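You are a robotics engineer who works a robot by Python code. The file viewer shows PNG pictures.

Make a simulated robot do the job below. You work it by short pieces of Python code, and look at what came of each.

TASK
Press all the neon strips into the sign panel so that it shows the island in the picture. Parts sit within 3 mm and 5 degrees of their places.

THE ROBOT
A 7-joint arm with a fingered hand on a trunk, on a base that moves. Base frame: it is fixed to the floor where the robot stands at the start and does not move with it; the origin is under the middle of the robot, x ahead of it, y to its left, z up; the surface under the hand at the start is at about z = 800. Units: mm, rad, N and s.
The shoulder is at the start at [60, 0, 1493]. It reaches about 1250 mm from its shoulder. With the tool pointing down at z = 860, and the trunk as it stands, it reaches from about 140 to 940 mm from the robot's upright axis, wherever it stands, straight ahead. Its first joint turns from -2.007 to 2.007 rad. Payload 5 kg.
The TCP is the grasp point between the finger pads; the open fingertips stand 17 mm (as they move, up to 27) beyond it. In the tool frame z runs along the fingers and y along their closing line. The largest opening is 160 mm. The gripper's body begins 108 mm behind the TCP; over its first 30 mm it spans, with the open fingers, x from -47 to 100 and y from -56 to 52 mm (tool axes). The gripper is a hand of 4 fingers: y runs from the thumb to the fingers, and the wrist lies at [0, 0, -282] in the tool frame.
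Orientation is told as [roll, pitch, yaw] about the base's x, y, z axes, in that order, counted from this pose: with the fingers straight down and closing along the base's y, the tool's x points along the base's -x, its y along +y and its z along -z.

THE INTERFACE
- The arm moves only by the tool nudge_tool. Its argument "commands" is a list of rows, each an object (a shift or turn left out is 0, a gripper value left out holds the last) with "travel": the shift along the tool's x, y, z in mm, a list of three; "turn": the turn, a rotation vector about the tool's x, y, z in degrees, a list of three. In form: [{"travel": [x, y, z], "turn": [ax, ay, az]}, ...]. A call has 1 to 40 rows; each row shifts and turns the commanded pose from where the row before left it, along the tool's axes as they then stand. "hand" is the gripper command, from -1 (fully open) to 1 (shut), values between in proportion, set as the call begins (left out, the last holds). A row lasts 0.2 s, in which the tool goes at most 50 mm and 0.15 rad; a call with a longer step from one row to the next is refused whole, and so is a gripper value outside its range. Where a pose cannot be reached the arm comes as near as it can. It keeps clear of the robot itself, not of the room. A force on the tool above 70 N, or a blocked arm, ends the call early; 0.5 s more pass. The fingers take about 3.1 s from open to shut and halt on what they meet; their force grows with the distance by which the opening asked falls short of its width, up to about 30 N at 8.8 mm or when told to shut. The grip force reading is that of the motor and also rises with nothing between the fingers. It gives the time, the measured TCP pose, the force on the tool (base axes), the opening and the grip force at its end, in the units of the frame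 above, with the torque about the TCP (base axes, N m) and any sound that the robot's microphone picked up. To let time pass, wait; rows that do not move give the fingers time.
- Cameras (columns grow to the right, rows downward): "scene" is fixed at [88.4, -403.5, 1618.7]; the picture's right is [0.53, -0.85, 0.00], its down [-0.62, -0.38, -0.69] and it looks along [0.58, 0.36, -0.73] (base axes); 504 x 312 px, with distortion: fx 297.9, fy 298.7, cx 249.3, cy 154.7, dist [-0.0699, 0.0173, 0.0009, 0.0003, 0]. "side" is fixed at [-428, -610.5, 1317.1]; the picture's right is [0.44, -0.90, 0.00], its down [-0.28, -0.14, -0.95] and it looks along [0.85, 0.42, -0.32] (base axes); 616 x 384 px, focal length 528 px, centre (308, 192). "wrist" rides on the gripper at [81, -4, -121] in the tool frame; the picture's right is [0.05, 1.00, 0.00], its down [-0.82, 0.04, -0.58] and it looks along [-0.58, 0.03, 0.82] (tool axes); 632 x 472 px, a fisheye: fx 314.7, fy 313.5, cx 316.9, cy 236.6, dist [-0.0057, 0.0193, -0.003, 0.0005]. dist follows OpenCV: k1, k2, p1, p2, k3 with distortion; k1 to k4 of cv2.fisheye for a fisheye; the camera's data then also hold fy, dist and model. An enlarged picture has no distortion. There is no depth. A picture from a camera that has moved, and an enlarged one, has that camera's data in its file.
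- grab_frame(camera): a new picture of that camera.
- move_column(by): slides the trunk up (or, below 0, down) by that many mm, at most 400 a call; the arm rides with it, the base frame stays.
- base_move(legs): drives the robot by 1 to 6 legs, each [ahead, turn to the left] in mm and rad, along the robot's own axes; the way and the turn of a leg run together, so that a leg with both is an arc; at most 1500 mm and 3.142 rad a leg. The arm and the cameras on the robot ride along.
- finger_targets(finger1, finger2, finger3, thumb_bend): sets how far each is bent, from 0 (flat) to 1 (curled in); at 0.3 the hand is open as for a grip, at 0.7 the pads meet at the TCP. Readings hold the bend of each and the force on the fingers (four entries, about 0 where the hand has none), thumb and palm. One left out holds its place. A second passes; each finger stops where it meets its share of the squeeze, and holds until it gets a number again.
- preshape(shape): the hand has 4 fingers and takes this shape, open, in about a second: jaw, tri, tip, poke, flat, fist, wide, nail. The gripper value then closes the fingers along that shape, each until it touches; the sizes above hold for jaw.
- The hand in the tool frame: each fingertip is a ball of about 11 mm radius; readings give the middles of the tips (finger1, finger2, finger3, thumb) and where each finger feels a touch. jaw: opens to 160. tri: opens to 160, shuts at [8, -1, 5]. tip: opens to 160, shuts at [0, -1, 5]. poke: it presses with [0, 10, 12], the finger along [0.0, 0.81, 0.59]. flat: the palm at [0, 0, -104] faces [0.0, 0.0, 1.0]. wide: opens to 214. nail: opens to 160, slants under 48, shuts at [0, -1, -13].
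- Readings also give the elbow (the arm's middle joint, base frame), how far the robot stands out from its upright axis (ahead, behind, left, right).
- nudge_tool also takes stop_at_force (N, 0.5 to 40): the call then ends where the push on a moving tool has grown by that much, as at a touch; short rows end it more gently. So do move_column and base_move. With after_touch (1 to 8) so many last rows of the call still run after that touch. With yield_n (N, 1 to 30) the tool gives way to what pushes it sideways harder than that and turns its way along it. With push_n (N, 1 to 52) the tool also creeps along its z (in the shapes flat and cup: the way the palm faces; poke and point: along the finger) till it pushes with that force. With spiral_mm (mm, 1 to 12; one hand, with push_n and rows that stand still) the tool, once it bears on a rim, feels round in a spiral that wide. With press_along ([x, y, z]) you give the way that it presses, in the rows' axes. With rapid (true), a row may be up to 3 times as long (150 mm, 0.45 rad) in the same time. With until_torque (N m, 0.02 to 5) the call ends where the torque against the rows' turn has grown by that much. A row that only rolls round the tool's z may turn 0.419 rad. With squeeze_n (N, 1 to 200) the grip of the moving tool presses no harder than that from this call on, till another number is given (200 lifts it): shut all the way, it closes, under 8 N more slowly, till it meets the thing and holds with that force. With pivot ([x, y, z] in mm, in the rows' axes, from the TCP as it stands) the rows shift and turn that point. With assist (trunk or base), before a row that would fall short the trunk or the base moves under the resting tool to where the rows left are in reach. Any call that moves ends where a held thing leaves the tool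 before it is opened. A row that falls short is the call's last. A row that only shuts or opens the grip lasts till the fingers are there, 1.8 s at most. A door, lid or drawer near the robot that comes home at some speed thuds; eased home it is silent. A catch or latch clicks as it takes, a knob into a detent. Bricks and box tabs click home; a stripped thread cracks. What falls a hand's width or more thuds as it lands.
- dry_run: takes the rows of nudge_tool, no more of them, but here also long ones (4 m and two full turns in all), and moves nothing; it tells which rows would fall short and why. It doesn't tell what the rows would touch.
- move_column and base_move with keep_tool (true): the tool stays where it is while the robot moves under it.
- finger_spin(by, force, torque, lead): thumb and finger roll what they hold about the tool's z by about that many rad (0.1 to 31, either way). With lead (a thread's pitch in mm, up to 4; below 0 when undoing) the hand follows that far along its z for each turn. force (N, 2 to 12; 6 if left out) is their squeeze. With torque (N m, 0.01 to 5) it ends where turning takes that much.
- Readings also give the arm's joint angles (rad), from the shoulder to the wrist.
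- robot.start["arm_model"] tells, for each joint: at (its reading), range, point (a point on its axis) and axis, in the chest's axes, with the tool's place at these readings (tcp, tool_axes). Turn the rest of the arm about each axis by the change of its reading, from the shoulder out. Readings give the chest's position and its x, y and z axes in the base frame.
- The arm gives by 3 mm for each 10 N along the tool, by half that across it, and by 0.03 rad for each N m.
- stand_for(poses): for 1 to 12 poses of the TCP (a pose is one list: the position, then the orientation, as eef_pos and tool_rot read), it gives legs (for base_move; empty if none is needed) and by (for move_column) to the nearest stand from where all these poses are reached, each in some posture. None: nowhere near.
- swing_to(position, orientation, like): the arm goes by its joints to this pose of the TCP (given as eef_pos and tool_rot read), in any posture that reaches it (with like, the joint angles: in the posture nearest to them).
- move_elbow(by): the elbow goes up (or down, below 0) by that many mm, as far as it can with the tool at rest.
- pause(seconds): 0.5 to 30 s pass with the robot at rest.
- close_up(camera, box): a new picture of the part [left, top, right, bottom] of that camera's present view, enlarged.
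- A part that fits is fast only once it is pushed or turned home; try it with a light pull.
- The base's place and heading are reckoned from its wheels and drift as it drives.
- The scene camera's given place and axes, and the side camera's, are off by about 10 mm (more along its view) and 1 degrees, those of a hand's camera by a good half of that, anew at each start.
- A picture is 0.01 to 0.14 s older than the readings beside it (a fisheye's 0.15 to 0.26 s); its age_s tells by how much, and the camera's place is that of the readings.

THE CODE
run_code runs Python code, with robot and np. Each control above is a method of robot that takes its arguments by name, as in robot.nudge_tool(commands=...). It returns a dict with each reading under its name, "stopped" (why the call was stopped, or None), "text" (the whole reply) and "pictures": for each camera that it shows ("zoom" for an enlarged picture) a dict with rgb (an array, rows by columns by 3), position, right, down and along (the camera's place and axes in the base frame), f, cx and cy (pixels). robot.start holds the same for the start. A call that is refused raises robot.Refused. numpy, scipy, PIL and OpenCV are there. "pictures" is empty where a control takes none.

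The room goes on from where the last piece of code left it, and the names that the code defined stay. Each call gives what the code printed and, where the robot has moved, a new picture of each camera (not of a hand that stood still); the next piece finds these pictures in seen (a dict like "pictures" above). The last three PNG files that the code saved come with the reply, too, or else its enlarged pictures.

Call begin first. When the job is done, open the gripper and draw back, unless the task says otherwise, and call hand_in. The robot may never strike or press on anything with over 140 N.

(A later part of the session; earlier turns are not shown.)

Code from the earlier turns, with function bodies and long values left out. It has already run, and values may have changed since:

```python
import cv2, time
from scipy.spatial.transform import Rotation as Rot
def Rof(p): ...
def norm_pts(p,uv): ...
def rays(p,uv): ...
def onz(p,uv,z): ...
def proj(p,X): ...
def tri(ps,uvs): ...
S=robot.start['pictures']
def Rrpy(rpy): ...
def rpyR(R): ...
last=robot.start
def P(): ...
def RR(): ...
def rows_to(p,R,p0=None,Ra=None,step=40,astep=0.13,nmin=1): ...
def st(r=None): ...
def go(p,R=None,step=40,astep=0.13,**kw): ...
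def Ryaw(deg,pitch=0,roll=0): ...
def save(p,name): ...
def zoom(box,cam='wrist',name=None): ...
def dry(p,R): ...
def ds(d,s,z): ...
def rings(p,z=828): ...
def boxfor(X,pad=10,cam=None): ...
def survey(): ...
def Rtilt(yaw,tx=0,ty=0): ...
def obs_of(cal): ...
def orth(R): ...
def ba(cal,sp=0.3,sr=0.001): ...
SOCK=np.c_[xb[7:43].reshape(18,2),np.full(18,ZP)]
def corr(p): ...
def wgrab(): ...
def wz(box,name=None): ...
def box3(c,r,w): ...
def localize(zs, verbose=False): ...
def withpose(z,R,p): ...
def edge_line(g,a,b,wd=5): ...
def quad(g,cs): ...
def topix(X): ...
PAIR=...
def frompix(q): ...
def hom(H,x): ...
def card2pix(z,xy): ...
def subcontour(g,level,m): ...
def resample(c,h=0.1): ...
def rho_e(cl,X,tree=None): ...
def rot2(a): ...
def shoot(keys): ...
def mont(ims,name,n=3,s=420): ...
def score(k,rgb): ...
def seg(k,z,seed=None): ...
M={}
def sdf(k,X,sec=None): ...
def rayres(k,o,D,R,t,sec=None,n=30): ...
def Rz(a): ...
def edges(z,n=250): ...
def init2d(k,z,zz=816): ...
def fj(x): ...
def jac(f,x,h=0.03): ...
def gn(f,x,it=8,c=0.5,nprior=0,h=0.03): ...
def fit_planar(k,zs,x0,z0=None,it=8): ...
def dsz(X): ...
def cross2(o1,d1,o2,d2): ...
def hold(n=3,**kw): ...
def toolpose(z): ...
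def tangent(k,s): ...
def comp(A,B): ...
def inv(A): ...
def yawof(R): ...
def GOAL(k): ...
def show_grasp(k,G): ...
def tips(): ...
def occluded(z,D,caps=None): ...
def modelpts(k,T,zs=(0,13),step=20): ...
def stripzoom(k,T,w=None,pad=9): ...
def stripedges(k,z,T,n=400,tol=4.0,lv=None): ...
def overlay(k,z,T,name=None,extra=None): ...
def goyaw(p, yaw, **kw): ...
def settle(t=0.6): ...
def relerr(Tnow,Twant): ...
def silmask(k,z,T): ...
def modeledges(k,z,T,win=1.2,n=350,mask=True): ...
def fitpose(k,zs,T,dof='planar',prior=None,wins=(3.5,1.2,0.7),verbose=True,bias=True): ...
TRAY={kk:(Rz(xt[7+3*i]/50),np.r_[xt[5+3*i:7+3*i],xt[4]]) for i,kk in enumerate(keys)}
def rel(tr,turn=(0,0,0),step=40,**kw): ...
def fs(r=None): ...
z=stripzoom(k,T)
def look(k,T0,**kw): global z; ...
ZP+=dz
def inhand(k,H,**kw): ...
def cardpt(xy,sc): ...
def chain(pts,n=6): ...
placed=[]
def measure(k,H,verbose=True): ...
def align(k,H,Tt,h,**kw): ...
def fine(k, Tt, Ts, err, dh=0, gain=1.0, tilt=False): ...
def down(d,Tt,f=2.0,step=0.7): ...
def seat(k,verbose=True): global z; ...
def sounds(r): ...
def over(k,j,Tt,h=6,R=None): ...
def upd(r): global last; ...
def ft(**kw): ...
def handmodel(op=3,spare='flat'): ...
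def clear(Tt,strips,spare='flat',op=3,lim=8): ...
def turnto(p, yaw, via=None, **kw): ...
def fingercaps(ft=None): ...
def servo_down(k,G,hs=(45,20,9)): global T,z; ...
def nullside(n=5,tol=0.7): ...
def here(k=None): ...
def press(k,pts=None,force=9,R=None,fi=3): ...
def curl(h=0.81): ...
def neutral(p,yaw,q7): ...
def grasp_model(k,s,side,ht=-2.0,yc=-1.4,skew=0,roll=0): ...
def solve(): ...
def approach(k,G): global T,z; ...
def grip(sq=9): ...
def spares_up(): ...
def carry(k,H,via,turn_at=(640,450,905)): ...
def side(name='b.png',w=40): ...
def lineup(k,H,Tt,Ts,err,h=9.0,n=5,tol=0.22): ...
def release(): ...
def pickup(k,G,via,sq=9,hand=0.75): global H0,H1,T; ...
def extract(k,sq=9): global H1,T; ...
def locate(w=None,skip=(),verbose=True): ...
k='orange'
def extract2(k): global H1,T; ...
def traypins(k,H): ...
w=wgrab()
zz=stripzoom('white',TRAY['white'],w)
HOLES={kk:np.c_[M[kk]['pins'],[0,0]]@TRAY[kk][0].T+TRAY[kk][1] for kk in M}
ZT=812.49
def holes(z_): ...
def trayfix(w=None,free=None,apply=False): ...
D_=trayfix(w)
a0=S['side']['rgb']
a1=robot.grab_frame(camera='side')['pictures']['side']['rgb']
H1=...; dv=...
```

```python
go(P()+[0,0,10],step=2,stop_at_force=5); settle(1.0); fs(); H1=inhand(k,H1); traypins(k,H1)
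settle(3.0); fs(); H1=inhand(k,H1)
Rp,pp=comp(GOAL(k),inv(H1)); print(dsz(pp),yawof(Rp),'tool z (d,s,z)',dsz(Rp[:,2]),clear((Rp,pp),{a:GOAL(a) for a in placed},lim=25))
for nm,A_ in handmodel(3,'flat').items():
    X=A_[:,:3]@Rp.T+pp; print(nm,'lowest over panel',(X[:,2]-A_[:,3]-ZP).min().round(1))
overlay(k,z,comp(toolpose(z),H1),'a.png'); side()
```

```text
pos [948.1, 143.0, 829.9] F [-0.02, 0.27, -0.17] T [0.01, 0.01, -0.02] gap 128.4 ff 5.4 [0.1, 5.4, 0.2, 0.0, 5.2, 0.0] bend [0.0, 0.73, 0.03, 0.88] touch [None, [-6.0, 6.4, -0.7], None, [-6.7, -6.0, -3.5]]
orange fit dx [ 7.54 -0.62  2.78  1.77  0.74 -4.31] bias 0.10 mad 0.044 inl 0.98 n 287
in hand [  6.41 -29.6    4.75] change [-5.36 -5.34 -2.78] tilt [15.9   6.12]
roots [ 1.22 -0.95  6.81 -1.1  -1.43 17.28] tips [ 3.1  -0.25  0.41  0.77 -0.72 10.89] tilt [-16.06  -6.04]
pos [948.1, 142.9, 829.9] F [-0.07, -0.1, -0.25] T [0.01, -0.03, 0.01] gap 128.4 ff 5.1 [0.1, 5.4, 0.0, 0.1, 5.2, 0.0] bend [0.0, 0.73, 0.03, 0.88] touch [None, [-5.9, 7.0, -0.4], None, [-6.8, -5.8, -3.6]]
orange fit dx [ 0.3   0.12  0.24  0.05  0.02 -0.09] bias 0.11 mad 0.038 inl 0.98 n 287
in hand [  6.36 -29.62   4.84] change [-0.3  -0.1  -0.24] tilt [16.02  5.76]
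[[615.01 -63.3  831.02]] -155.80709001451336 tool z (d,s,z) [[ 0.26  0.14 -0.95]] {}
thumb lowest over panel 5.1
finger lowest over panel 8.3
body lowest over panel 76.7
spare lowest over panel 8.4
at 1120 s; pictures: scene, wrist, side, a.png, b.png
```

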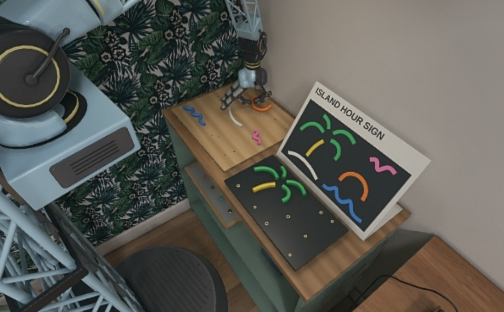

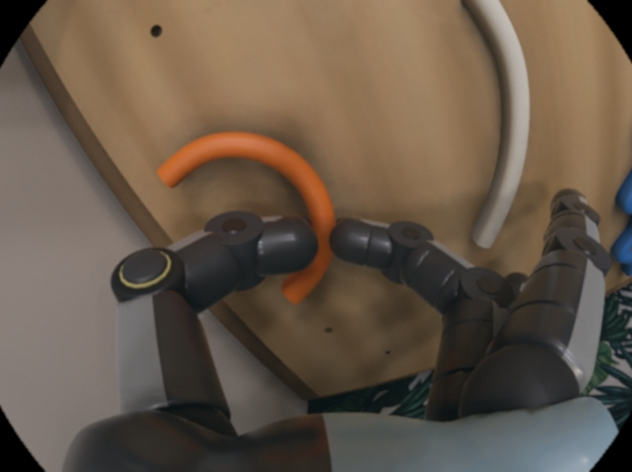

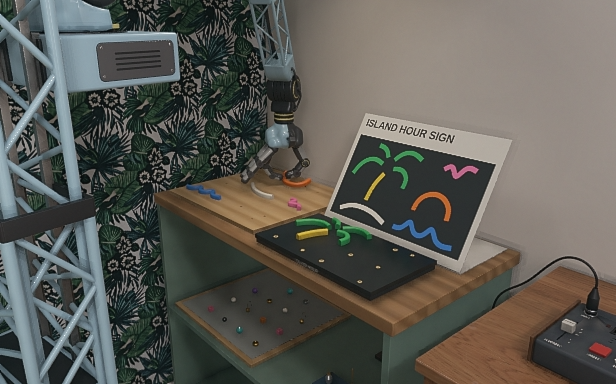

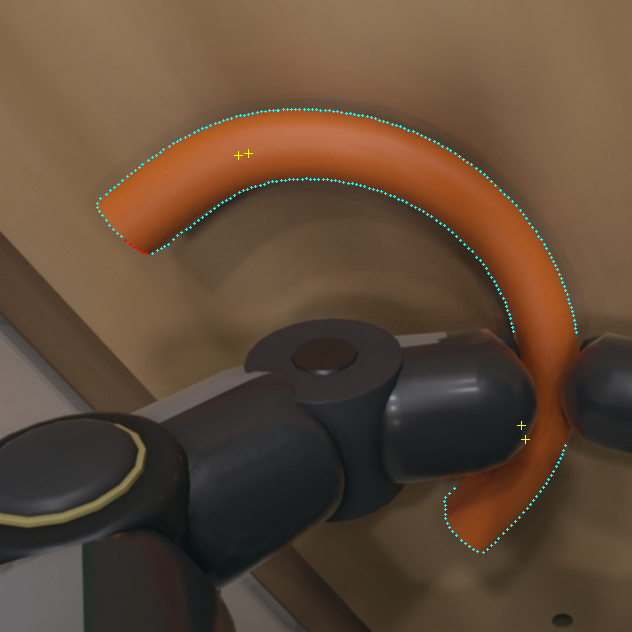

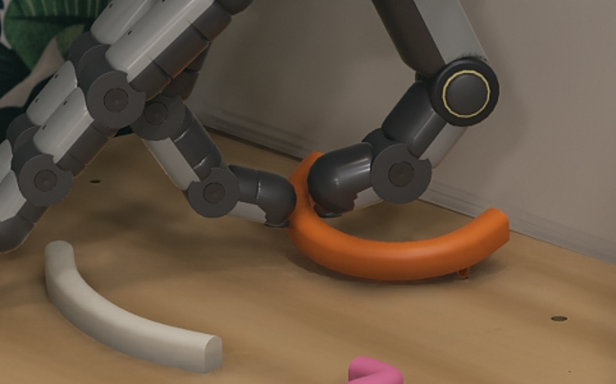

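```python
go(P()+[0,0,8],step=2,stop_at_force=4); settle(1.0); fs(); H1=inhand(k,H1); traypins(k,H1)
settle(3.0); fs(); H1=inhand(k,H1); Ts,dv=traypins(k,H1)
print('lowest body point over tray',modelpts(k,Ts,zs=(0,))[:,2].min()-ZT)
overlay(k,z,comp(toolpose(z),H1),'a.png'); side()
```

```text
pos [950.1, 142.0, 837.4] F [0.1, -0.11, -0.17] T [0.03, -0.01, 0.02] gap 128.4 ff 5.1 [0.0, 5.4, 0.0, 0.0, 5.1, 0.1] bend [0.0, 0.73, 0.03, 0.88] touch [None, [-5.9, 6.9, -1.0], None, [-7.2, -5.1, -3.6]]
orange fit dx [ 1.04 -2.    0.21  0.52  0.26 -0.53] bias 0.08 mad 0.040 inl 0.97 n 288
in hand [  5.8  -29.76   5.38] change [ 0.51 -2.2  -0.22] tilt [18.13  6.18]
roots [ 1.68 -0.03 13.63 -1.74 -0.71 26.05] tips [ 3.76  0.84  7.32  0.33  0.16 19.74] tilt [-17.74  -7.43]
pos [950.1, 142.0, 837.4] F [0.1, -0.09, -0.26] T [0.01, 0.01, -0.02] gap 128.4 ff 5.9 [0.0, 5.4, 0.1, 0.1, 5.2, 0.1] bend [0.0, 0.73, 0.03, 0.88] touch [None, [-6.1, 7.3, -0.9], None, [-6.6, -4.7, -4.2]]
orange fit dx [-0.14 -0.04 -0.09 -0.01 -0.01  0.03] bias 0.08 mad 0.039 inl 0.96 n 288
in hand [  5.81 -29.76   5.35] change [0.13 0.06 0.09] tilt [18.07  6.33]
roots [ 1.62 -0.04 13.75 -1.7  -0.7  25.98] tips [ 3.7   0.81  7.44  0.38  0.15 19.67] tilt [-17.79  -7.27]
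lowest body point over tray 10.656685787734432
at 1126 s; pictures: scene, wrist, side, a.png, b.png
```

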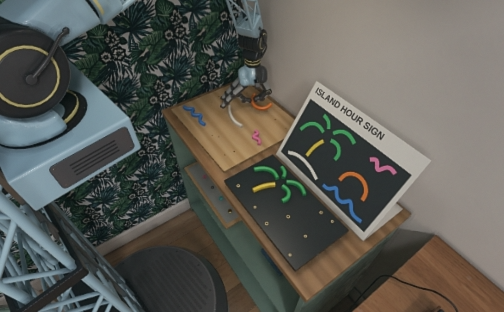

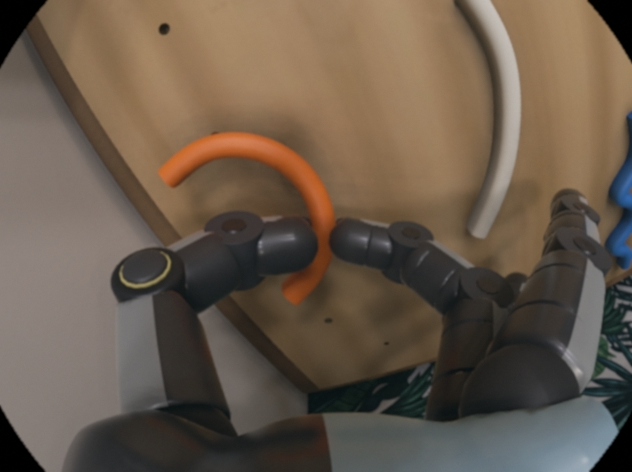

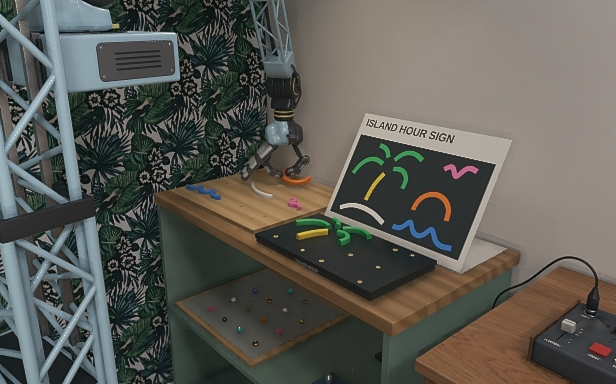

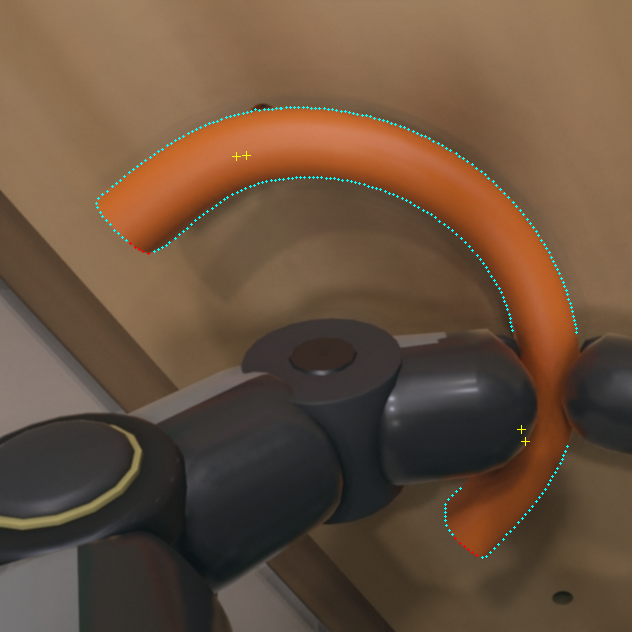

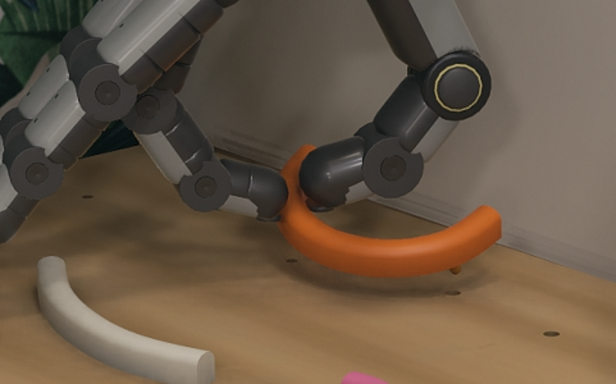

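```python
go(P()+[0,0,45],step=8); go(ds(640,450,900),step=15); settle(); fs(); H1=inhand(k,H1)
Rp,pp=comp(GOAL(k),inv(H1))
ok=turnto(ds(640,450,900),yawof(Rp),via=-195,step=20,astep=0.08); settle(); fs(); H1=inhand(k,H1); print(ok,last['joint angles'])
q=dsz(pp)[0]
if ok:
    go(ds(590,200,900),step=18); go(ds(600,q[1],895),step=18); settle(); fs(); H1=inhand(k,H1); print(last['joint angles'])
    Rp,pp=comp(GOAL(k),inv(H1)); print(robot.dry_run(commands=rows_to(pp+[0,0,50],Rp,P(),RR(),step=10,astep=0.03))['text'][:300])
overlay(k,z,comp(toolpose(z),H1),'a.png'); side()
```

```text
pos [765.8, 158.3, 900.7] F [0.0, -0.05, -0.47] T [0.04, 0.02, -0.02] gap 128.4 ff 5.7 [0.0, 5.2, 0.0, 0.0, 5.0, 0.1] bend [0.0, 0.73, 0.03, 0.88] touch [None, [-5.4, 6.8, -1.1], None, [-5.8, -4.6, -3.7]]
orange fit dx [ 6.08 -3.75  2.81  1.82  1.2  -1.42] bias 0.08 mad 0.042 inl 0.98 n 287
in hand [  3.65 -30.04   6.78] change [-2.21 -6.79 -2.83] tilt [24.57  3.24]
pos [766.4, 157.8, 900.7] F [0.02, 0.17, -0.04] T [0.0, 0.03, 0.05] gap 128.4 ff 5.0 [0.0, 5.1, 0.0, 0.1, 5.1, 0.0] bend [0.0, 0.73, 0.03, 0.88] touch [None, [-5.6, 6.6, -1.3], None, [-6.7, -4.7, -3.9]]
orange fit dx [-0.75  3.25  0.56 -1.07 -0.18 -0.14] bias 0.01 mad 0.034 inl 1.00 n 287
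in hand [  2.59 -30.27   6.92] change [ 0.52 -3.29 -0.55] tilt [27.53  3.45]
True [-0.635, 1.045, -0.422, 2.035, 1.311, 0.379, 0.082]
pos [523.0, -298.0, 897.4] F [-0.19, 0.26, -0.16] T [-0.03, 0.01, 0.03] gap 128.3 ff 4.9 [0.0, 5.0, 0.1, 0.0, 4.9, 0.1] bend [0.0, 0.73, 0.03, 0.88] touch [None, [-6.5, 6.9, -0.4], None, [-6.8, -5.0, -4.0]]
orange fit dx [ 7.36 10.47 -3.79 -9.01 -2.91 -2.63] bias 0.09 mad 0.117 inl 0.79 n 130
in hand [ -6.83 -30.96   9.61] change [10.77 -6.96  3.68] tilt [32.75 14.35]
[0.129, 1.182, -0.696, 2.075, 1.59, 0.627, -1.07]
every row is in reach
fingertips at the last pose, as now bent (base frame): [[589.0, -404.0, 956.0], [539.0, -310.0, 906.0], [547.0, -421.0, 916.0], [529.0, -285.0, 903.0]]
at 1149 s; pictures: scene, wrist, side, a.png, b.png
```

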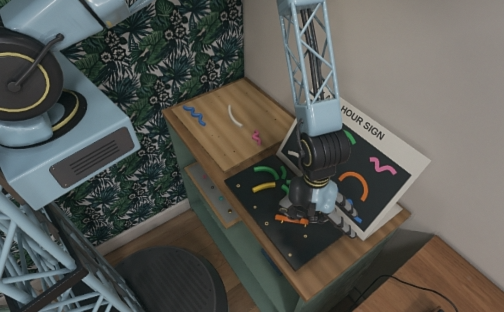

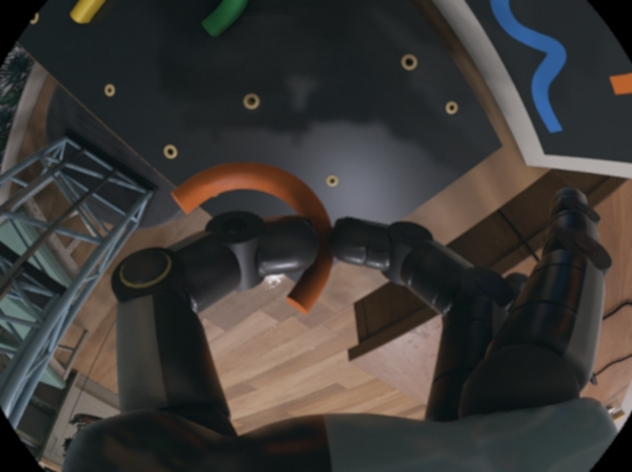

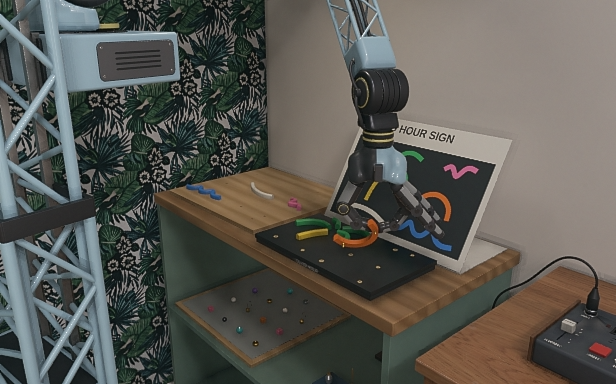

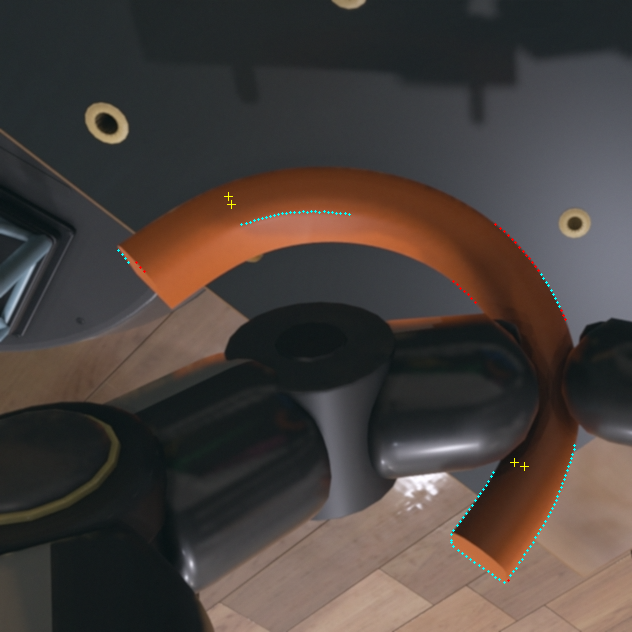

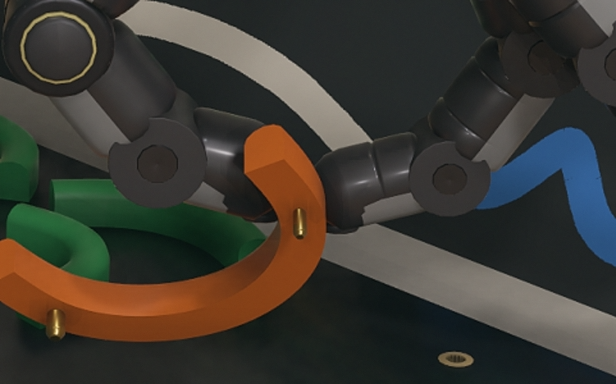

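```python
Hb=(H1[0].copy(),H1[1].copy())
# start from the last good fit, turned about the pinch axis
R0_=Rot.from_rotvec(np.radians([10.77,-6.96,3.68])).as_matrix().T@Hb[0]; Hg=(R0_,np.array([2.59,-30.27,6.92]))
w=wgrab(); z=wz([150,130,370,350]); z['caps']=fingercaps(); Tt=toolpose(z); best=None
piv=np.array([-6.5,1,-2.2])
for ang in (-5,-10,-15,-20,-25,-30):
    Rr=Rot.from_rotvec(np.radians([0,ang,0])).as_matrix(); Hc=(Rr@Hg[0],Rr@(Hg[1]-piv)+piv)
    T_=fitpose(k,z,comp(Tt,Hc),dof='full',wins=(5,3.5,1.2,0.7)); r=z['fit'][1]; sc=(abs(r)<0.2).sum(); Hn=comp(inv(Tt),T_); print(ang,sc,Hn[1],np.degrees(np.arcsin(Hn[0][:2,2])))
    if best is None or sc>best[0]: best=(sc,Hn)
H1=best[1]; T_=fitpose(k,z,comp(Tt,H1),dof='full'); overlay(k,z,T_,'a.png')
```

```text
orange fit dx [ 7.38  7.6  -2.56 -7.82 -1.78 -1.01] bias 0.08 mad 0.132 inl 0.66 n 141
-5 81 [ -6.15 -31.56   8.74] [37.49 12.75]
orange fit dx [ 7.34 12.74 -4.18 -6.49 -0.75 -0.19] bias 0.07 mad 0.233 inl 0.59 n 144
-10 68 [ -5.43 -32.01   8.58] [46.63 14.64]
orange fit dx [ 9.76  4.16 -4.63 -6.07 -0.98 -0.23] bias 0.08 mad 0.169 inl 0.65 n 141
-15 75 [ -6.07 -31.64   9.23] [42.93 14.25]
orange fit dx [10.01  5.   -5.33 -4.59 -0.03  0.83] bias 0.08 mad 0.206 inl 0.60 n 142
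-20 70 [ -5.35 -31.96   8.67] [48.28 14.7 ]
orange fit dx [ 8.92  7.35 -5.17 -2.24  1.45  3.48] bias 0.07 mad 0.229 inl 0.58 n 141
-25 63 [ -3.67 -32.43   6.42] [55.65 13.85]
orange fit dx [ 0.97  3.72  5.61 -3.1  -0.5   3.92] bias -0.12 mad 0.117 inl 0.82 n 273
-30 190 [ -6.27 -30.95   6.34] [61.96 -0.33]
orange fit dx [ 1.1  -2.02 -0.12 -1.23 -0.38 -1.78] bias -0.01 mad 0.041 inl 0.95 n 277
at 1149 s; pictures: a.png
```

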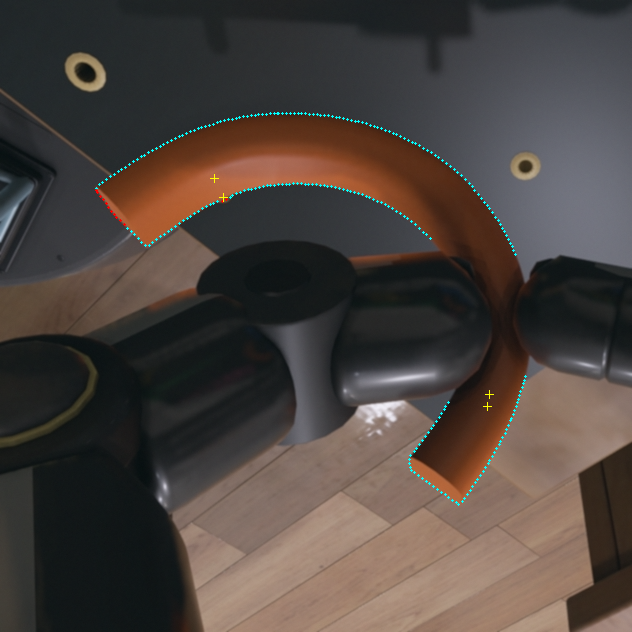

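```python
H1=comp(inv(Tt),T_); print(H1[1],np.degrees(np.arcsin(H1[0][:2,2])),dsz(last['elbow']))
print(M[k].keys())
def cloud(k):
    pts=[]
    for s in np.linspace(0,1,61):
        c,t=tangent(k,s); n_=np.array([-t[1],t[0]])
        for o,h in ((-5.6,0),(5.6,0),(-5.6,7.7),(5.6,7.7),(-4,11.7),(4,11.7),(0,13.3)): pts.append(np.r_[c+o*n_,h])
    return np.vstack([pts,np.c_[M[k]['pins'],[-6.7,-6.7]]])
CLD=cloud(k)
Xh=CLD@H1[0].T+H1[1]; j=Xh[:,2].argmax(); print('lowest in tool',Xh[j],'model',CLD[j],'pins',Xh[-2:])
Gp=inv(H1); print('pivot in model',Gp[0]@piv+Gp[1],'grip pt',tangent(k,0.7)[0],'pins',M[k]['pins'],'apex',tangent(k,0.5)[0])
print('goal pins',dsz(SOCK[list(PAIR[k])]),'now',dsz(Xh[-2:]@Tt[0].T+Tt[1]),'low',dsz(Xh[j]@Tt[0].T+Tt[1]))
```

```text
[ -7.54 -31.07   8.12] [59.68 -0.09] [[ 630.62  213.13 1549.3 ]]
dict_keys(['c', 'cl', 'pins', 'lo', 'h', 'rho', 'e'])
lowest in tool [  9.97 -41.9   38.1 ] model [30.82 19.3   0.  ] pins [[ -1.34 -62.15  32.1 ]
 [-25.32   0.03  -9.1 ]]
pivot in model [  0.05 -33.16   6.06] grip pt [  5.08 -30.75] pins [[ 15.15  36.13]
 [-15.15 -36.13]] apex [23.59 -9.87]
goal pins [[598.69   1.51 825.2 ]
 [599.72 -76.84 825.2 ]] now [[552.55 -20.61 867.29]
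 [580.17 -80.94 908.96]] low [[574.91 -26.78 861.32]]
at 1149 s; pictures: none, as the robot has not moved
```

```python
def Hat(H,pitch,roll):
    # the in-hand pose turned about the pinch to the given pitch and roll
    n0=H[0][:,2]; p0=np.arcsin(n0[0]/np.hypot(n0[0],n0[2])); Ra=Rot.from_rotvec([0,p0-np.radians(pitch),0]).as_matrix()
    n1=Ra@n0; Rb=Rot.from_rotvec([np.radians(roll)-np.arcsin(n1[1]),0,0]).as_matrix(); Rr=Rb@Ra
    return Rr@H[0],Rr@(H[1]-piv)+piv
path=[(p_,0) for p_ in np.linspace(59.7,22,20)]+list(zip(np.linspace(21,10.5,8),np.linspace(1,11.5,8)))
Hs=[Hat(H1,*x) for x in path]; print(np.degrees(np.arcsin(Hs[-1][0][:2,2])),Hs[-1][1])
Xe=CLD@Hs[-1][0].T+Hs[-1][1]; print('end: pins',Xe[-2:],'lowest body',Xe[:-2,2].max())
# tool yaw that puts the pin tips on the sockets
Rv=Ryaw(0); pv=Xe[-2:]@Rv.T; S2=SOCK[list(PAIR[k])]
yawE=np.degrees(np.arctan2(*(S2[1]-S2[0])[[1,0]])-np.arctan2(*(pv[1]-pv[0])[[1,0]])); yawE=(yawE+180)%360-180; Rv=Ryaw(yawE)
pe=S2.mean(0)-(Xe[-2:]@Rv.T).mean(0); pe[2]=ZP-(Xe@Rv.T)[:,2].min(); traj=[pe]
for i in range(len(Hs)-1,0,-1):
    Xa=(CLD@Hs[i][0].T+Hs[i][1])@Rv.T; Xb=(CLD@Hs[i-1][0].T+Hs[i-1][1])@Rv.T; j=(Xa[:-2,2]+Xb[:-2,2]).argmin()
    p_=traj[-1]+Xa[j]-Xb[j]; p_[2]=ZP-Xb[:,2].min(); traj.append(p_)
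traj=np.array(traj[::-1]); print(yawE,np.c_[np.array(path),dsz(traj)][::3],dsz(traj[-1]))
print(clear((Rv,traj[-1]),{a:GOAL(a) for a in placed},lim=20),clear((Rv,traj[0]),{a:GOAL(a) for a in placed},lim=20),dsz(P()))
```

```text
[10.5 11.3] [  0.63 -31.93  -1.26]
end: pins [[ 22.84 -64.59   3.25]
 [-24.02  -1.9    7.14]] lowest body 7.159716976070954
-165.97099945160437 [[ 59.7    0.   638.05 -46.9  863.24]
 [ 53.75   0.   634.81 -49.39 861.31]
 [ 47.79   0.   631.74 -51.75 858.97]
 [ 41.84   0.   628.87 -53.94 856.25]
 [ 35.89   0.   626.25 -55.95 853.16]
 [ 29.94   0.   623.89 -57.75 850.12]
 [ 23.98   0.   621.83 -59.33 847.75]
 [ 19.5    2.5  621.   -61.02 843.  ]
 [ 15.     7.   620.47 -62.65 836.01]
 [ 10.5   11.5  619.92 -63.67 832.36]] [[619.92 -63.67 832.36]]
{} {} [[598.45 -64.74 897.4 ]]
at 1149 s; pictures: none, as the robot has not moved
```

```python
def meas2(k,H,verbose=True):
    global z
    w=wgrab(); wl,n=locate(w,verbose=False); z=stripzoom(k,comp(toolpose(w),H),w,pad=14); Tz=toolpose(z); best=None
    for dp in (0,-5,5):
        Rr=Rot.from_rotvec(np.radians([0,dp,0])).as_matrix(); T_=fitpose(k,z,comp(Tz,(Rr@H[0],Rr@(H[1]-piv)+piv)),dof='full',verbose=False); T_=fitpose(k,z,T_,dof='full',verbose=False,wins=(1.2,0.7))
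        r=z['fit'][1]; sc=(abs(r)<0.2).sum()
        if best is None or sc>best[0]: best=(sc,T_,z['fit'])
        if sc>235: break
    z['fit']=best[2]; H=comp(inv(Tz),best[1]); Tt=toolpose(wl); Ts=comp(Tt,H); X=cloud(k)@Ts[0].T+Ts[1]; err=X[-2:]-SOCK[list(PAIR[k])]
    if verbose: print('sc',best[0],'n',n,'in hand',H[1],np.degrees(np.arcsin(H[0][:2,2])),'| tips-sock',dsz(err).ravel(),'low body %.1f'%(X[:-2,2].min()-ZP),'tilt(d,s)',np.degrees(np.arcsin(dsz(Ts[0][:,2])[0,:2])))
    return H,Tt,Ts,err
go(traj[0]+[0,0,14],Rv,step=6,astep=0.03); settle(); fs(); H,Tt,Ts,err=meas2(k,H1)
overlay(k,z,comp(toolpose(z),H),'a.png'); side(w=50)
```

```text
pos [566.8, -296.0, 876.4] F [0.05, -0.04, -0.31] T [0.0, -0.04, 0.0] gap 128.3 ff 4.9 [0.1, 5.0, 0.1, 0.0, 5.0, 0.0] bend [0.0, 0.73, 0.03, 0.88] touch [None, [-6.6, 6.9, -1.0], None, [-7.7, -5.3, -4.1]]
sc 270 n 5 in hand [ -7.83 -30.95   8.2 ] [60.38  0.01] | tips-sock [ 0.73  2.71 19.98 18.76 17.33 61.39] low body 13.8 tilt(d,s) [43.89 31.8 ]
at 1152 s; pictures: scene, wrist, side, a.png, b.png
```

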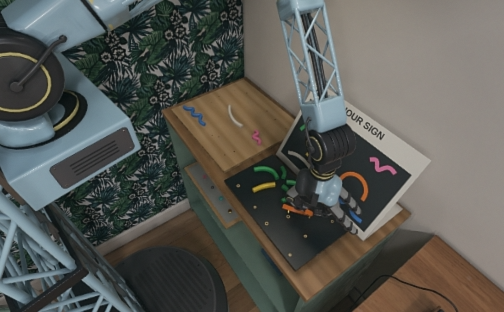

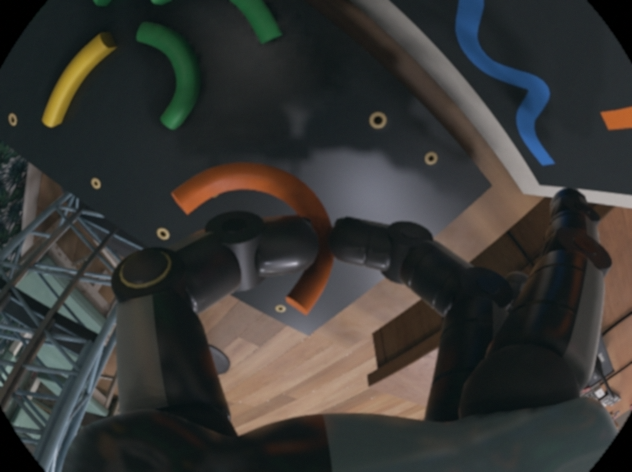

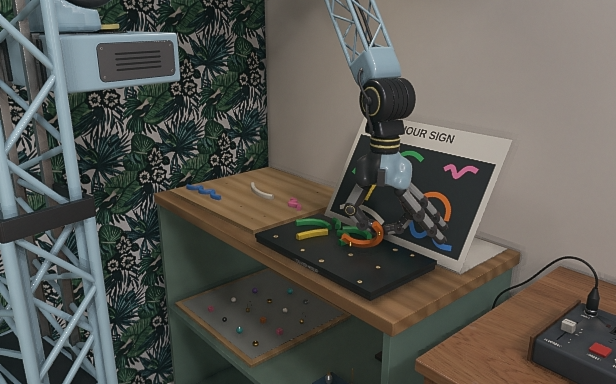

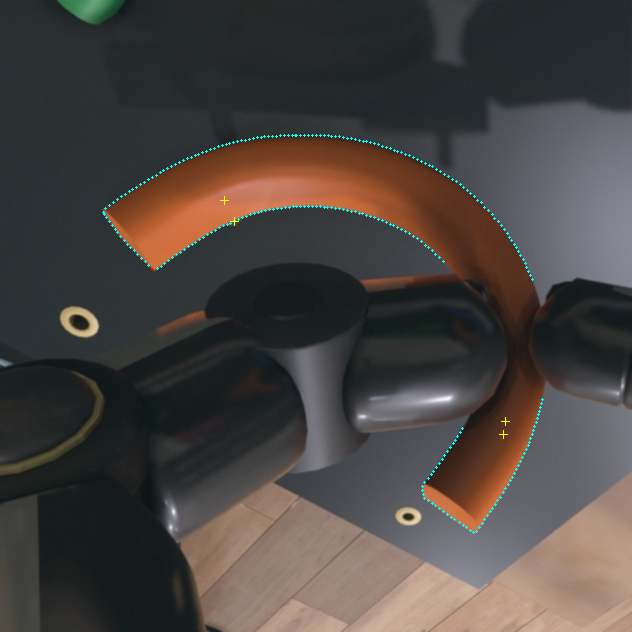

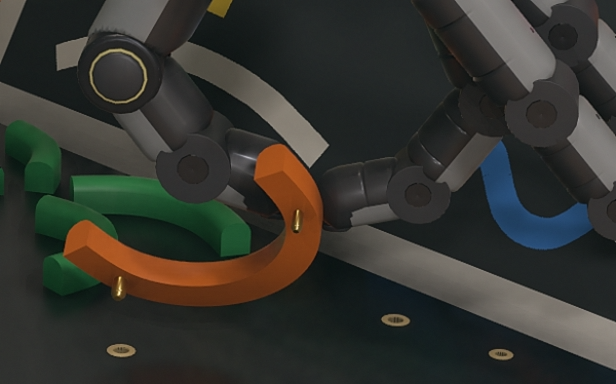

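```python
off=P()-(traj[0]+[0,0,13.8])
go(traj[0]+off+[0,0,0.0],step=1.5,stop_at_force=2); settle(0.6); fs(); H,Tt,Ts,err=meas2(k,H)
for i in (3,6,9,12):
    go(traj[i]+off+[0,0,-0.5],step=1.2,stop_at_force=4); settle(0.6); fs(); H,Tt,Ts,err=meas2(k,Hat(H,np.degrees(np.arcsin(H[0][0,2]))-4,np.degrees(np.arcsin(H[0][1,2]))))
    if abs(np.degrees(np.arcsin(H[0][0,2]))-path[i][0])>9 or last['mean force'][2]>3: break
overlay(k,z,comp(toolpose(z),H),'a.png'); side(w=50)
```

```text
pos [566.2, -296.8, 863.0] F [-0.02, 0.06, 0.09] T [-0.03, 0.01, -0.02] gap 128.0 ff 5.2 [0.0, 5.2, 0.0, 0.0, 5.0, 0.1] bend [0.0, 0.73, 0.03, 0.88] touch [None, [-6.3, 6.9, -1.3], None, [-6.5, -4.9, -3.8]]
sc 270 n 3 in hand [ -7.96 -31.     8.22] [60.11  0.2 ] | tips-sock [ 1.61  2.11  6.55 19.51 16.39 47.49] low body 0.3 tilt(d,s) [43.94 31.46]
pos [563.5, -296.7, 859.6] F [0.31, 0.38, 0.06] T [0.02, -0.04, 0.0] gap 127.9 ff 5.4 [0.0, 5.6, 0.1, 0.0, 5.5, 0.0] bend [0.0, 0.73, 0.03, 0.88] touch [None, [-6.1, 6.6, -1.2], None, [-6.0, -5.1, -3.7]]
sc 277 n 5 in hand [ -6.77 -31.43   7.16] [54.7   3.23] | tips-sock [ 1.15  4.59  6.64 15.43 14.57 41.72] low body 0.2 tilt(d,s) [43.3  26.61]
pos [560.2, -298.3, 858.5] F [0.0, -0.02, 0.07] T [0.04, 0.0, 0.0] gap 127.9 ff 5.6 [0.0, 5.6, 0.0, 0.0, 5.4, 0.1] bend [0.0, 0.73, 0.03, 0.88] touch [None, [-6.4, 7.1, -1.3], None, [-5.5, -4.7, -3.5]]
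sc 273 n 4 in hand [ -5.38 -31.51   6.68] [50.91  4.38] | tips-sock [ 0.06  4.75  6.21 11.3  12.98 38.96] low body 0.4 tilt(d,s) [41.84 24.07]
pos [554.0, -297.8, 854.8] F [0.11, 0.17, 0.38] T [-0.01, -0.02, -0.03] gap 127.8 ff 5.3 [0.1, 5.4, 0.0, 0.1, 5.4, 0.1] bend [0.0, 0.73, 0.03, 0.88] touch [None, [-6.2, 6.8, -0.7], None, [-6.0, -5.5, -3.7]]
sc 271 n 4 in hand [ -3.52 -31.51   5.4 ] [45.16  6.64] | tips-sock [-0.4   4.37  6.22  6.45  9.98 34.26] low body 0.9 tilt(d,s) [39.52 19.67]
pos [552.4, -299.9, 852.3] F [0.01, -0.1, 0.29] T [0.02, 0.0, -0.02] gap 127.8 ff 5.5 [0.0, 5.7, 0.0, 0.0, 5.7, 0.0] bend [0.0, 0.73, 0.03, 0.88] touch [None, [-5.6, 6.8, -1.0], None, [-6.6, -4.7, -4.0]]
sc 262 n 4 in hand [ -2.9  -31.61   4.32] [42.78  9.41] | tips-sock [-0.29  4.21  6.76  5.22  8.06 30.14] low body 0.3 tilt(d,s) [39.96 16.27]
at 1162 s; pictures: scene, wrist, side, a.png, b.png
```

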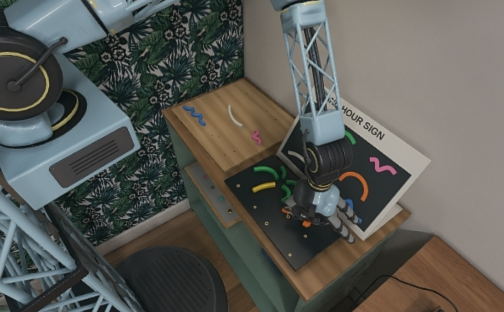

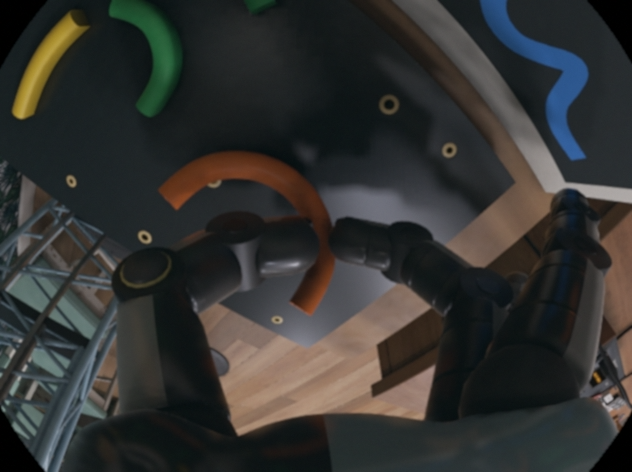

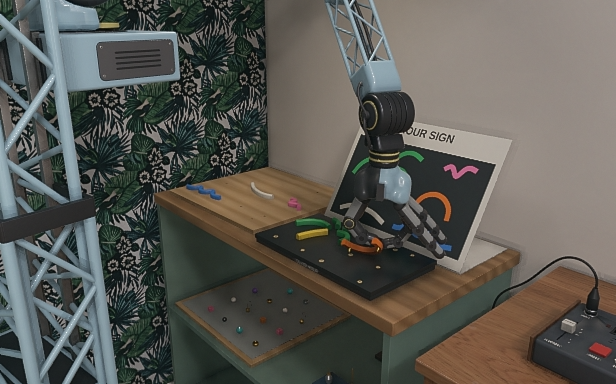

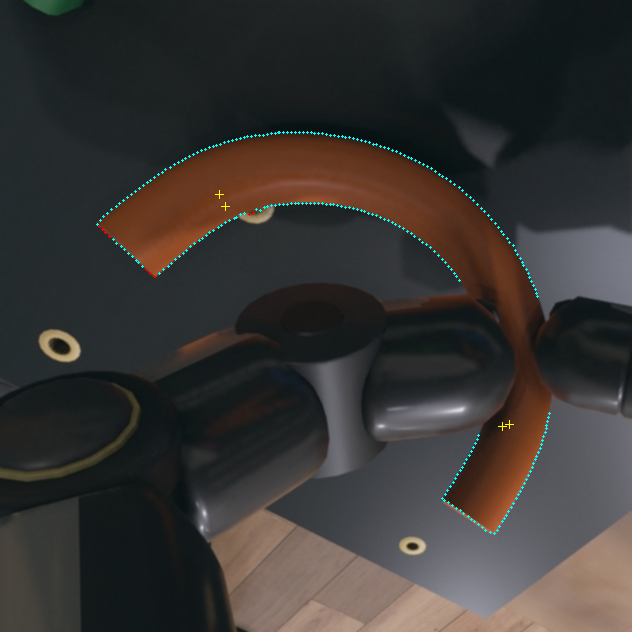

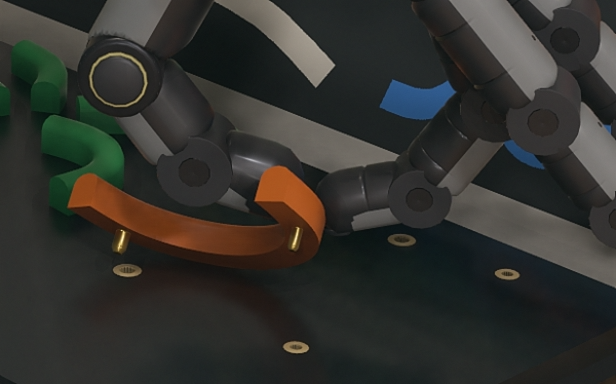

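```python
def flatten(k,H,Tt,Ts,dphi=5,dhand=3,gain=0.7,phi_end=13,dz=0):
    X=cloud(k)@Ts[0].T+Ts[1]; n=Ts[0][:,2]; phi=np.arccos(n[2]); a=np.cross(n,[0,0,1]); a/=np.linalg.norm(a)
    c=X[X[:-2,2].argmin()].copy(); Rf=Rot.from_rotvec(a*(phi-np.radians(phi_end))).as_matrix(); tp=(X[-2:]-c)@Rf.T+c; S2=SOCK[list(PAIR[k])]
    da=(np.arctan2(*(S2[1]-S2[0])[[1,0]])-np.arctan2(*(tp[1]-tp[0])[[1,0]])+np.pi)%(2*np.pi)-np.pi; sh=(S2-tp).mean(0); sh[2]=0
    print('   tilt %.1f, foreseen tip offsets'%np.degrees(phi),dsz(tp-S2).ravel(),'lean %.1f'%np.degrees(np.arccos(-Tt[0][2,2])))
    g=Tt[0]@piv+Tt[1]; R1=Rot.from_rotvec(a*np.radians(dphi)).as_matrix(); g1=R1@(g-c)+c; g1[2]+=ZP-c[2]+dz; m=tp.mean(0); Rw=Rz(da*gain); g1=Rw@(g1-m)+m+sh*gain
    Rh=Rw@Rot.from_rotvec(a*np.radians(dhand)).as_matrix()@Tt[0]; e,an=relerr(Tt,(Rh,g1-Rh@piv))
    n_=int(max(2,np.ceil(np.linalg.norm(e)/1.2),np.ceil(np.linalg.norm(an)/1.0)))
    go(P()+RR()@e,RR()@Rot.from_rotvec(np.radians(an)).as_matrix(),step=1.2,astep=0.017,stop_at_force=3); settle(0.6); fs()
    return meas2(k,H)
for i in range(4):
    H,Tt,Ts,err=flatten(k,H,Tt,Ts,dphi=5.5,dhand=3.5,dz=-0.3)
    if err[:,2].min()<2.5 or last['mean force'][2]>2: break
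print(last['joint angles'],dsz(last['elbow']))
overlay(k,z,comp(toolpose(z),H),'a.png'); side(w=50)
```

```text
tilt 44.5, foreseen tip offsets [-1.21  3.81 -2.62 -3.68  4.18  4.88] lean 0.2
pos [552.9, -302.7, 849.5] F [-0.41, -0.28, 0.2] T [0.02, 0.04, 0.03] gap 127.7 ff 5.6 [0.0, 5.7, 0.0, 0.0, 5.5, 0.0] bend [0.0, 0.73, 0.03, 0.88] touch [None, [-5.7, 6.9, -0.9], None, [-5.1, -3.6, -5.1]]
sc 270 n 4 in hand [ -2.28 -31.75   2.87] [41.85  9.72] | tips-sock [-0.01  1.65  6.07  6.03  4.64 26.32] low body 0.5 tilt(d,s) [35.75 15.14]
   tilt 39.8, foreseen tip offsets [-0.61  1.38 -2.24 -0.52  1.71  4.88] lean 3.7
pos [550.8, -303.8, 847.9] F [-0.3, -0.12, 0.38] T [-0.01, 0.0, 0.0] gap 127.7 ff 6.1 [0.0, 5.7, 0.0, 0.1, 5.6, 0.0] bend [0.0, 0.73, 0.03, 0.88] touch [None, [-6.1, 7.0, -0.7], None, [-4.9, -2.9, -4.8]]
sc 272 n 4 in hand [ -1.82 -31.7    2.51] [40.33 11.34] | tips-sock [ 0.14  1.36  5.43  4.03  3.25 21.83] low body 0.3 tilt(d,s) [33.05 12.08]
   tilt 35.7, foreseen tip offsets [-0.37  1.16 -2.19 -0.75  1.41  4.13] lean 6.8
pos [546.7, -303.5, 844.5] F [-0.16, 0.4, 0.32] T [0.04, -0.05, -0.03] gap 127.7 ff 5.6 [0.0, 5.7, 0.0, 0.0, 5.7, 0.0] bend [0.0, 0.73, 0.03, 0.89] touch [None, [-5.8, 7.1, -1.7], None, [-6.2, -4.2, -5.0]]
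sc 273 n 4 in hand [ -0.91 -31.9    1.77] [39.63 10.67] | tips-sock [-0.22  0.41  3.53  3.25  1.95 18.33] low body -0.0 tilt(d,s) [28.7  11.13]
   tilt 31.2, foreseen tip offsets [-0.38  0.35 -2.52 -0.06  0.62  3.91] lean 10.5
pos [545.0, -304.7, 841.8] F [0.08, -0.57, -0.01] T [0.0, 0.0, 0.0] gap 127.7 ff 6.1 [0.0, 5.4, 0.0, 0.0, 5.5, 0.0] bend [0.0, 0.73, 0.03, 0.89] touch [None, [-5.8, 7.4, -1.6], None, [-5.2, -4.2, -4.6]]
sc 265 n 4 in hand [ -0.28 -31.95   1.82] [39.27  9.61] | tips-sock [ 0.22  0.68  1.27  2.7   2.01 15.24] low body -0.3 tilt(d,s) [24.2  10.42]
[0.274, 1.272, -0.599, 2.042, 1.958, 0.791, -1.339] [[ 636.51  145.15 1508.  ]]
at 1169 s; pictures: scene, wrist, side, a.png, b.png
```

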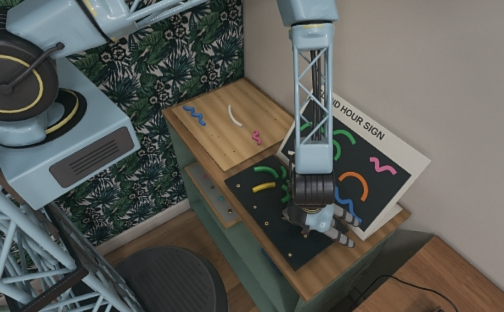

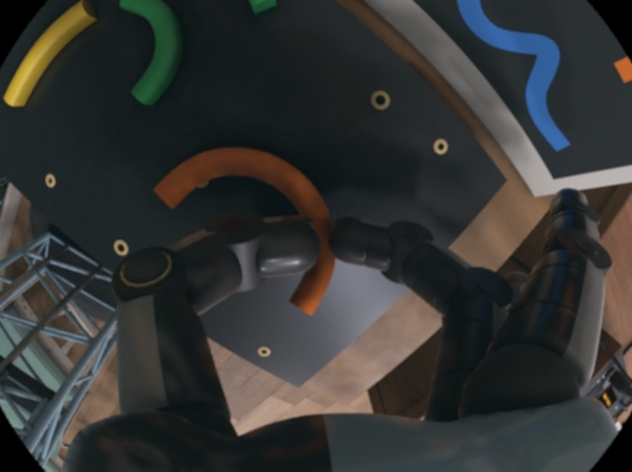

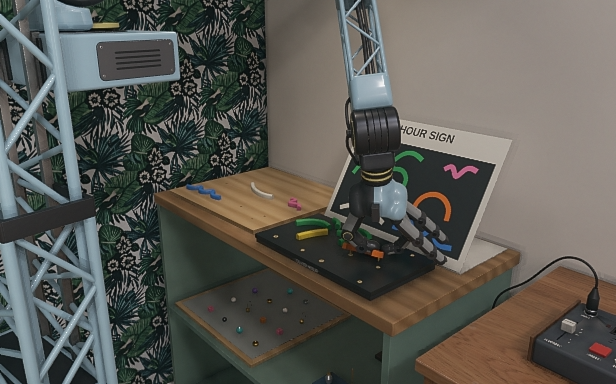

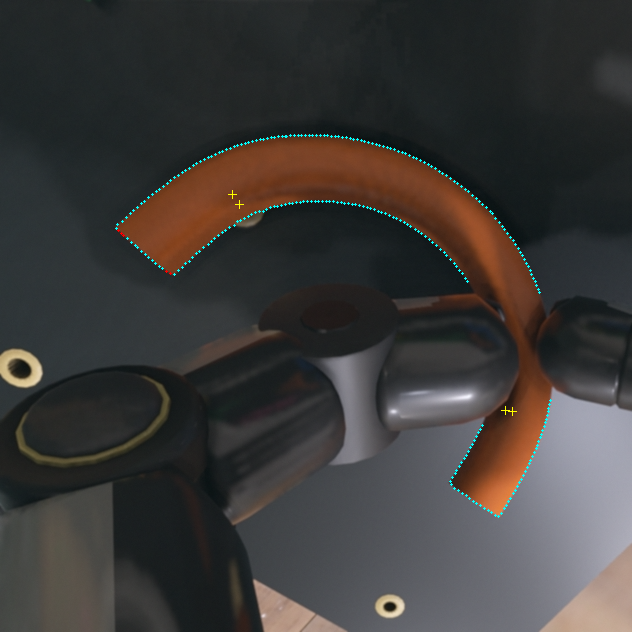

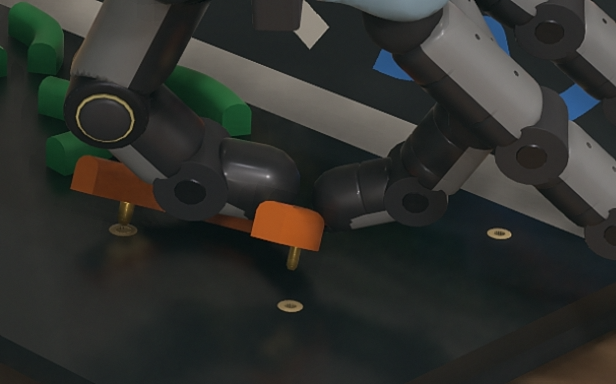

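```python
def handlow(Tt):
    o={}
    for nm,A_ in handmodel(0,'flat').items():
        X=A_[:,:3]@Tt[0].T+Tt[1]; j=(X[:,2]-A_[:,3]).argmin(); o[nm]=(round(float(X[j,2]-A_[j,3]-ZP),1),dsz(X[j])[0,:2].round().tolist())
    print('  ',o,clear(Tt,{a:GOAL(a) for a in placed},lim=15))
handlow(Tt)
for i in range(3):
    H,Tt,Ts,err=flatten(k,H,Tt,Ts,dphi=4,dhand=2.2,gain=0.8,dz=-0.2,phi_end=13)
    if err[1,2]<3.5 or last['mean force'][2]>2: break
handlow(Tt)
overlay(k,z,comp(toolpose(z),H),'a.png'); side(w=40)
```

```text
{'thumb': (18.5, [609.0, -48.0]), 'finger': (19.9, [628.0, -71.0]), 'body': (90.9, [593.0, -74.0]), 'spare': (17.4, [672.0, -173.0])} {}
   tilt 26.6, foreseen tip offsets [ 0.35  0.74 -3.04  0.54  1.06  3.97] lean 14.3
pos [544.6, -304.0, 841.1] F [-0.3, -0.16, -0.05] T [0.03, 0.02, -0.02] gap 127.7 ff 5.0 [0.0, 5.1, 0.1, 0.1, 5.0, 0.0] bend [0.0, 0.73, 0.03, 0.89] touch [None, [-6.6, 6.6, -1.4], None, [-4.9, -4.1, -6.0]]
sc 266 n 4 in hand [  0.39 -31.98   1.99] [38.2   9.02] | tips-sock [ 0.73 -0.06 -0.36  2.    1.1  12.86] low body -0.6 tilt(d,s) [21.08  9.67]
   tilt 23.4, foreseen tip offsets [ 0.95  0.05 -3.5   0.52  0.4   3.99] lean 16.3
pos [540.0, -305.7, 839.5] F [-0.36, -0.16, -0.11] T [-0.01, -0.01, 0.05] gap 127.8 ff 4.7 [0.0, 4.9, 0.0, 0.0, 4.9, 0.0] bend [0.0, 0.73, 0.03, 0.88] touch [None, [-6.1, 5.4, -0.9], None, [-4.6, -3.8, -4.9]]
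sc 268 n 4 in hand [  0.55 -31.94   2.47] [37.55  8.65] | tips-sock [-0.78 -1.08 -1.54 -0.66 -0.12 10.68] low body -0.7 tilt(d,s) [18.34  8.78]
   tilt 20.5, foreseen tip offsets [-0.55 -0.97 -3.71 -1.61 -0.58  4.15] lean 18.4
pos [542.9, -305.7, 838.4] F [0.14, 0.22, 0.2] T [0.02, -0.02, -0.01] gap 127.8 ff 5.0 [0.0, 5.1, 0.1, 0.1, 5.2, 0.0] bend [0.0, 0.73, 0.03, 0.88] touch [None, [-6.3, 6.1, -1.6], None, [-4.6, -3.9, -5.1]]
sc 270 n 4 in hand [  0.63 -31.89   2.06] [36.07  9.68] | tips-sock [ 0.81  0.16 -1.54  1.02  0.63  7.05] low body -0.5 tilt(d,s) [16.18  6.29]
   {'thumb': (13.2, [605.0, -50.0]), 'finger': (15.4, [625.0, -74.0]), 'body': (82.2, [578.0, -82.0]), 'spare': (12.5, [669.0, -175.0])} {}
at 1174 s; pictures: scene, wrist, side, a.png, b.png
```

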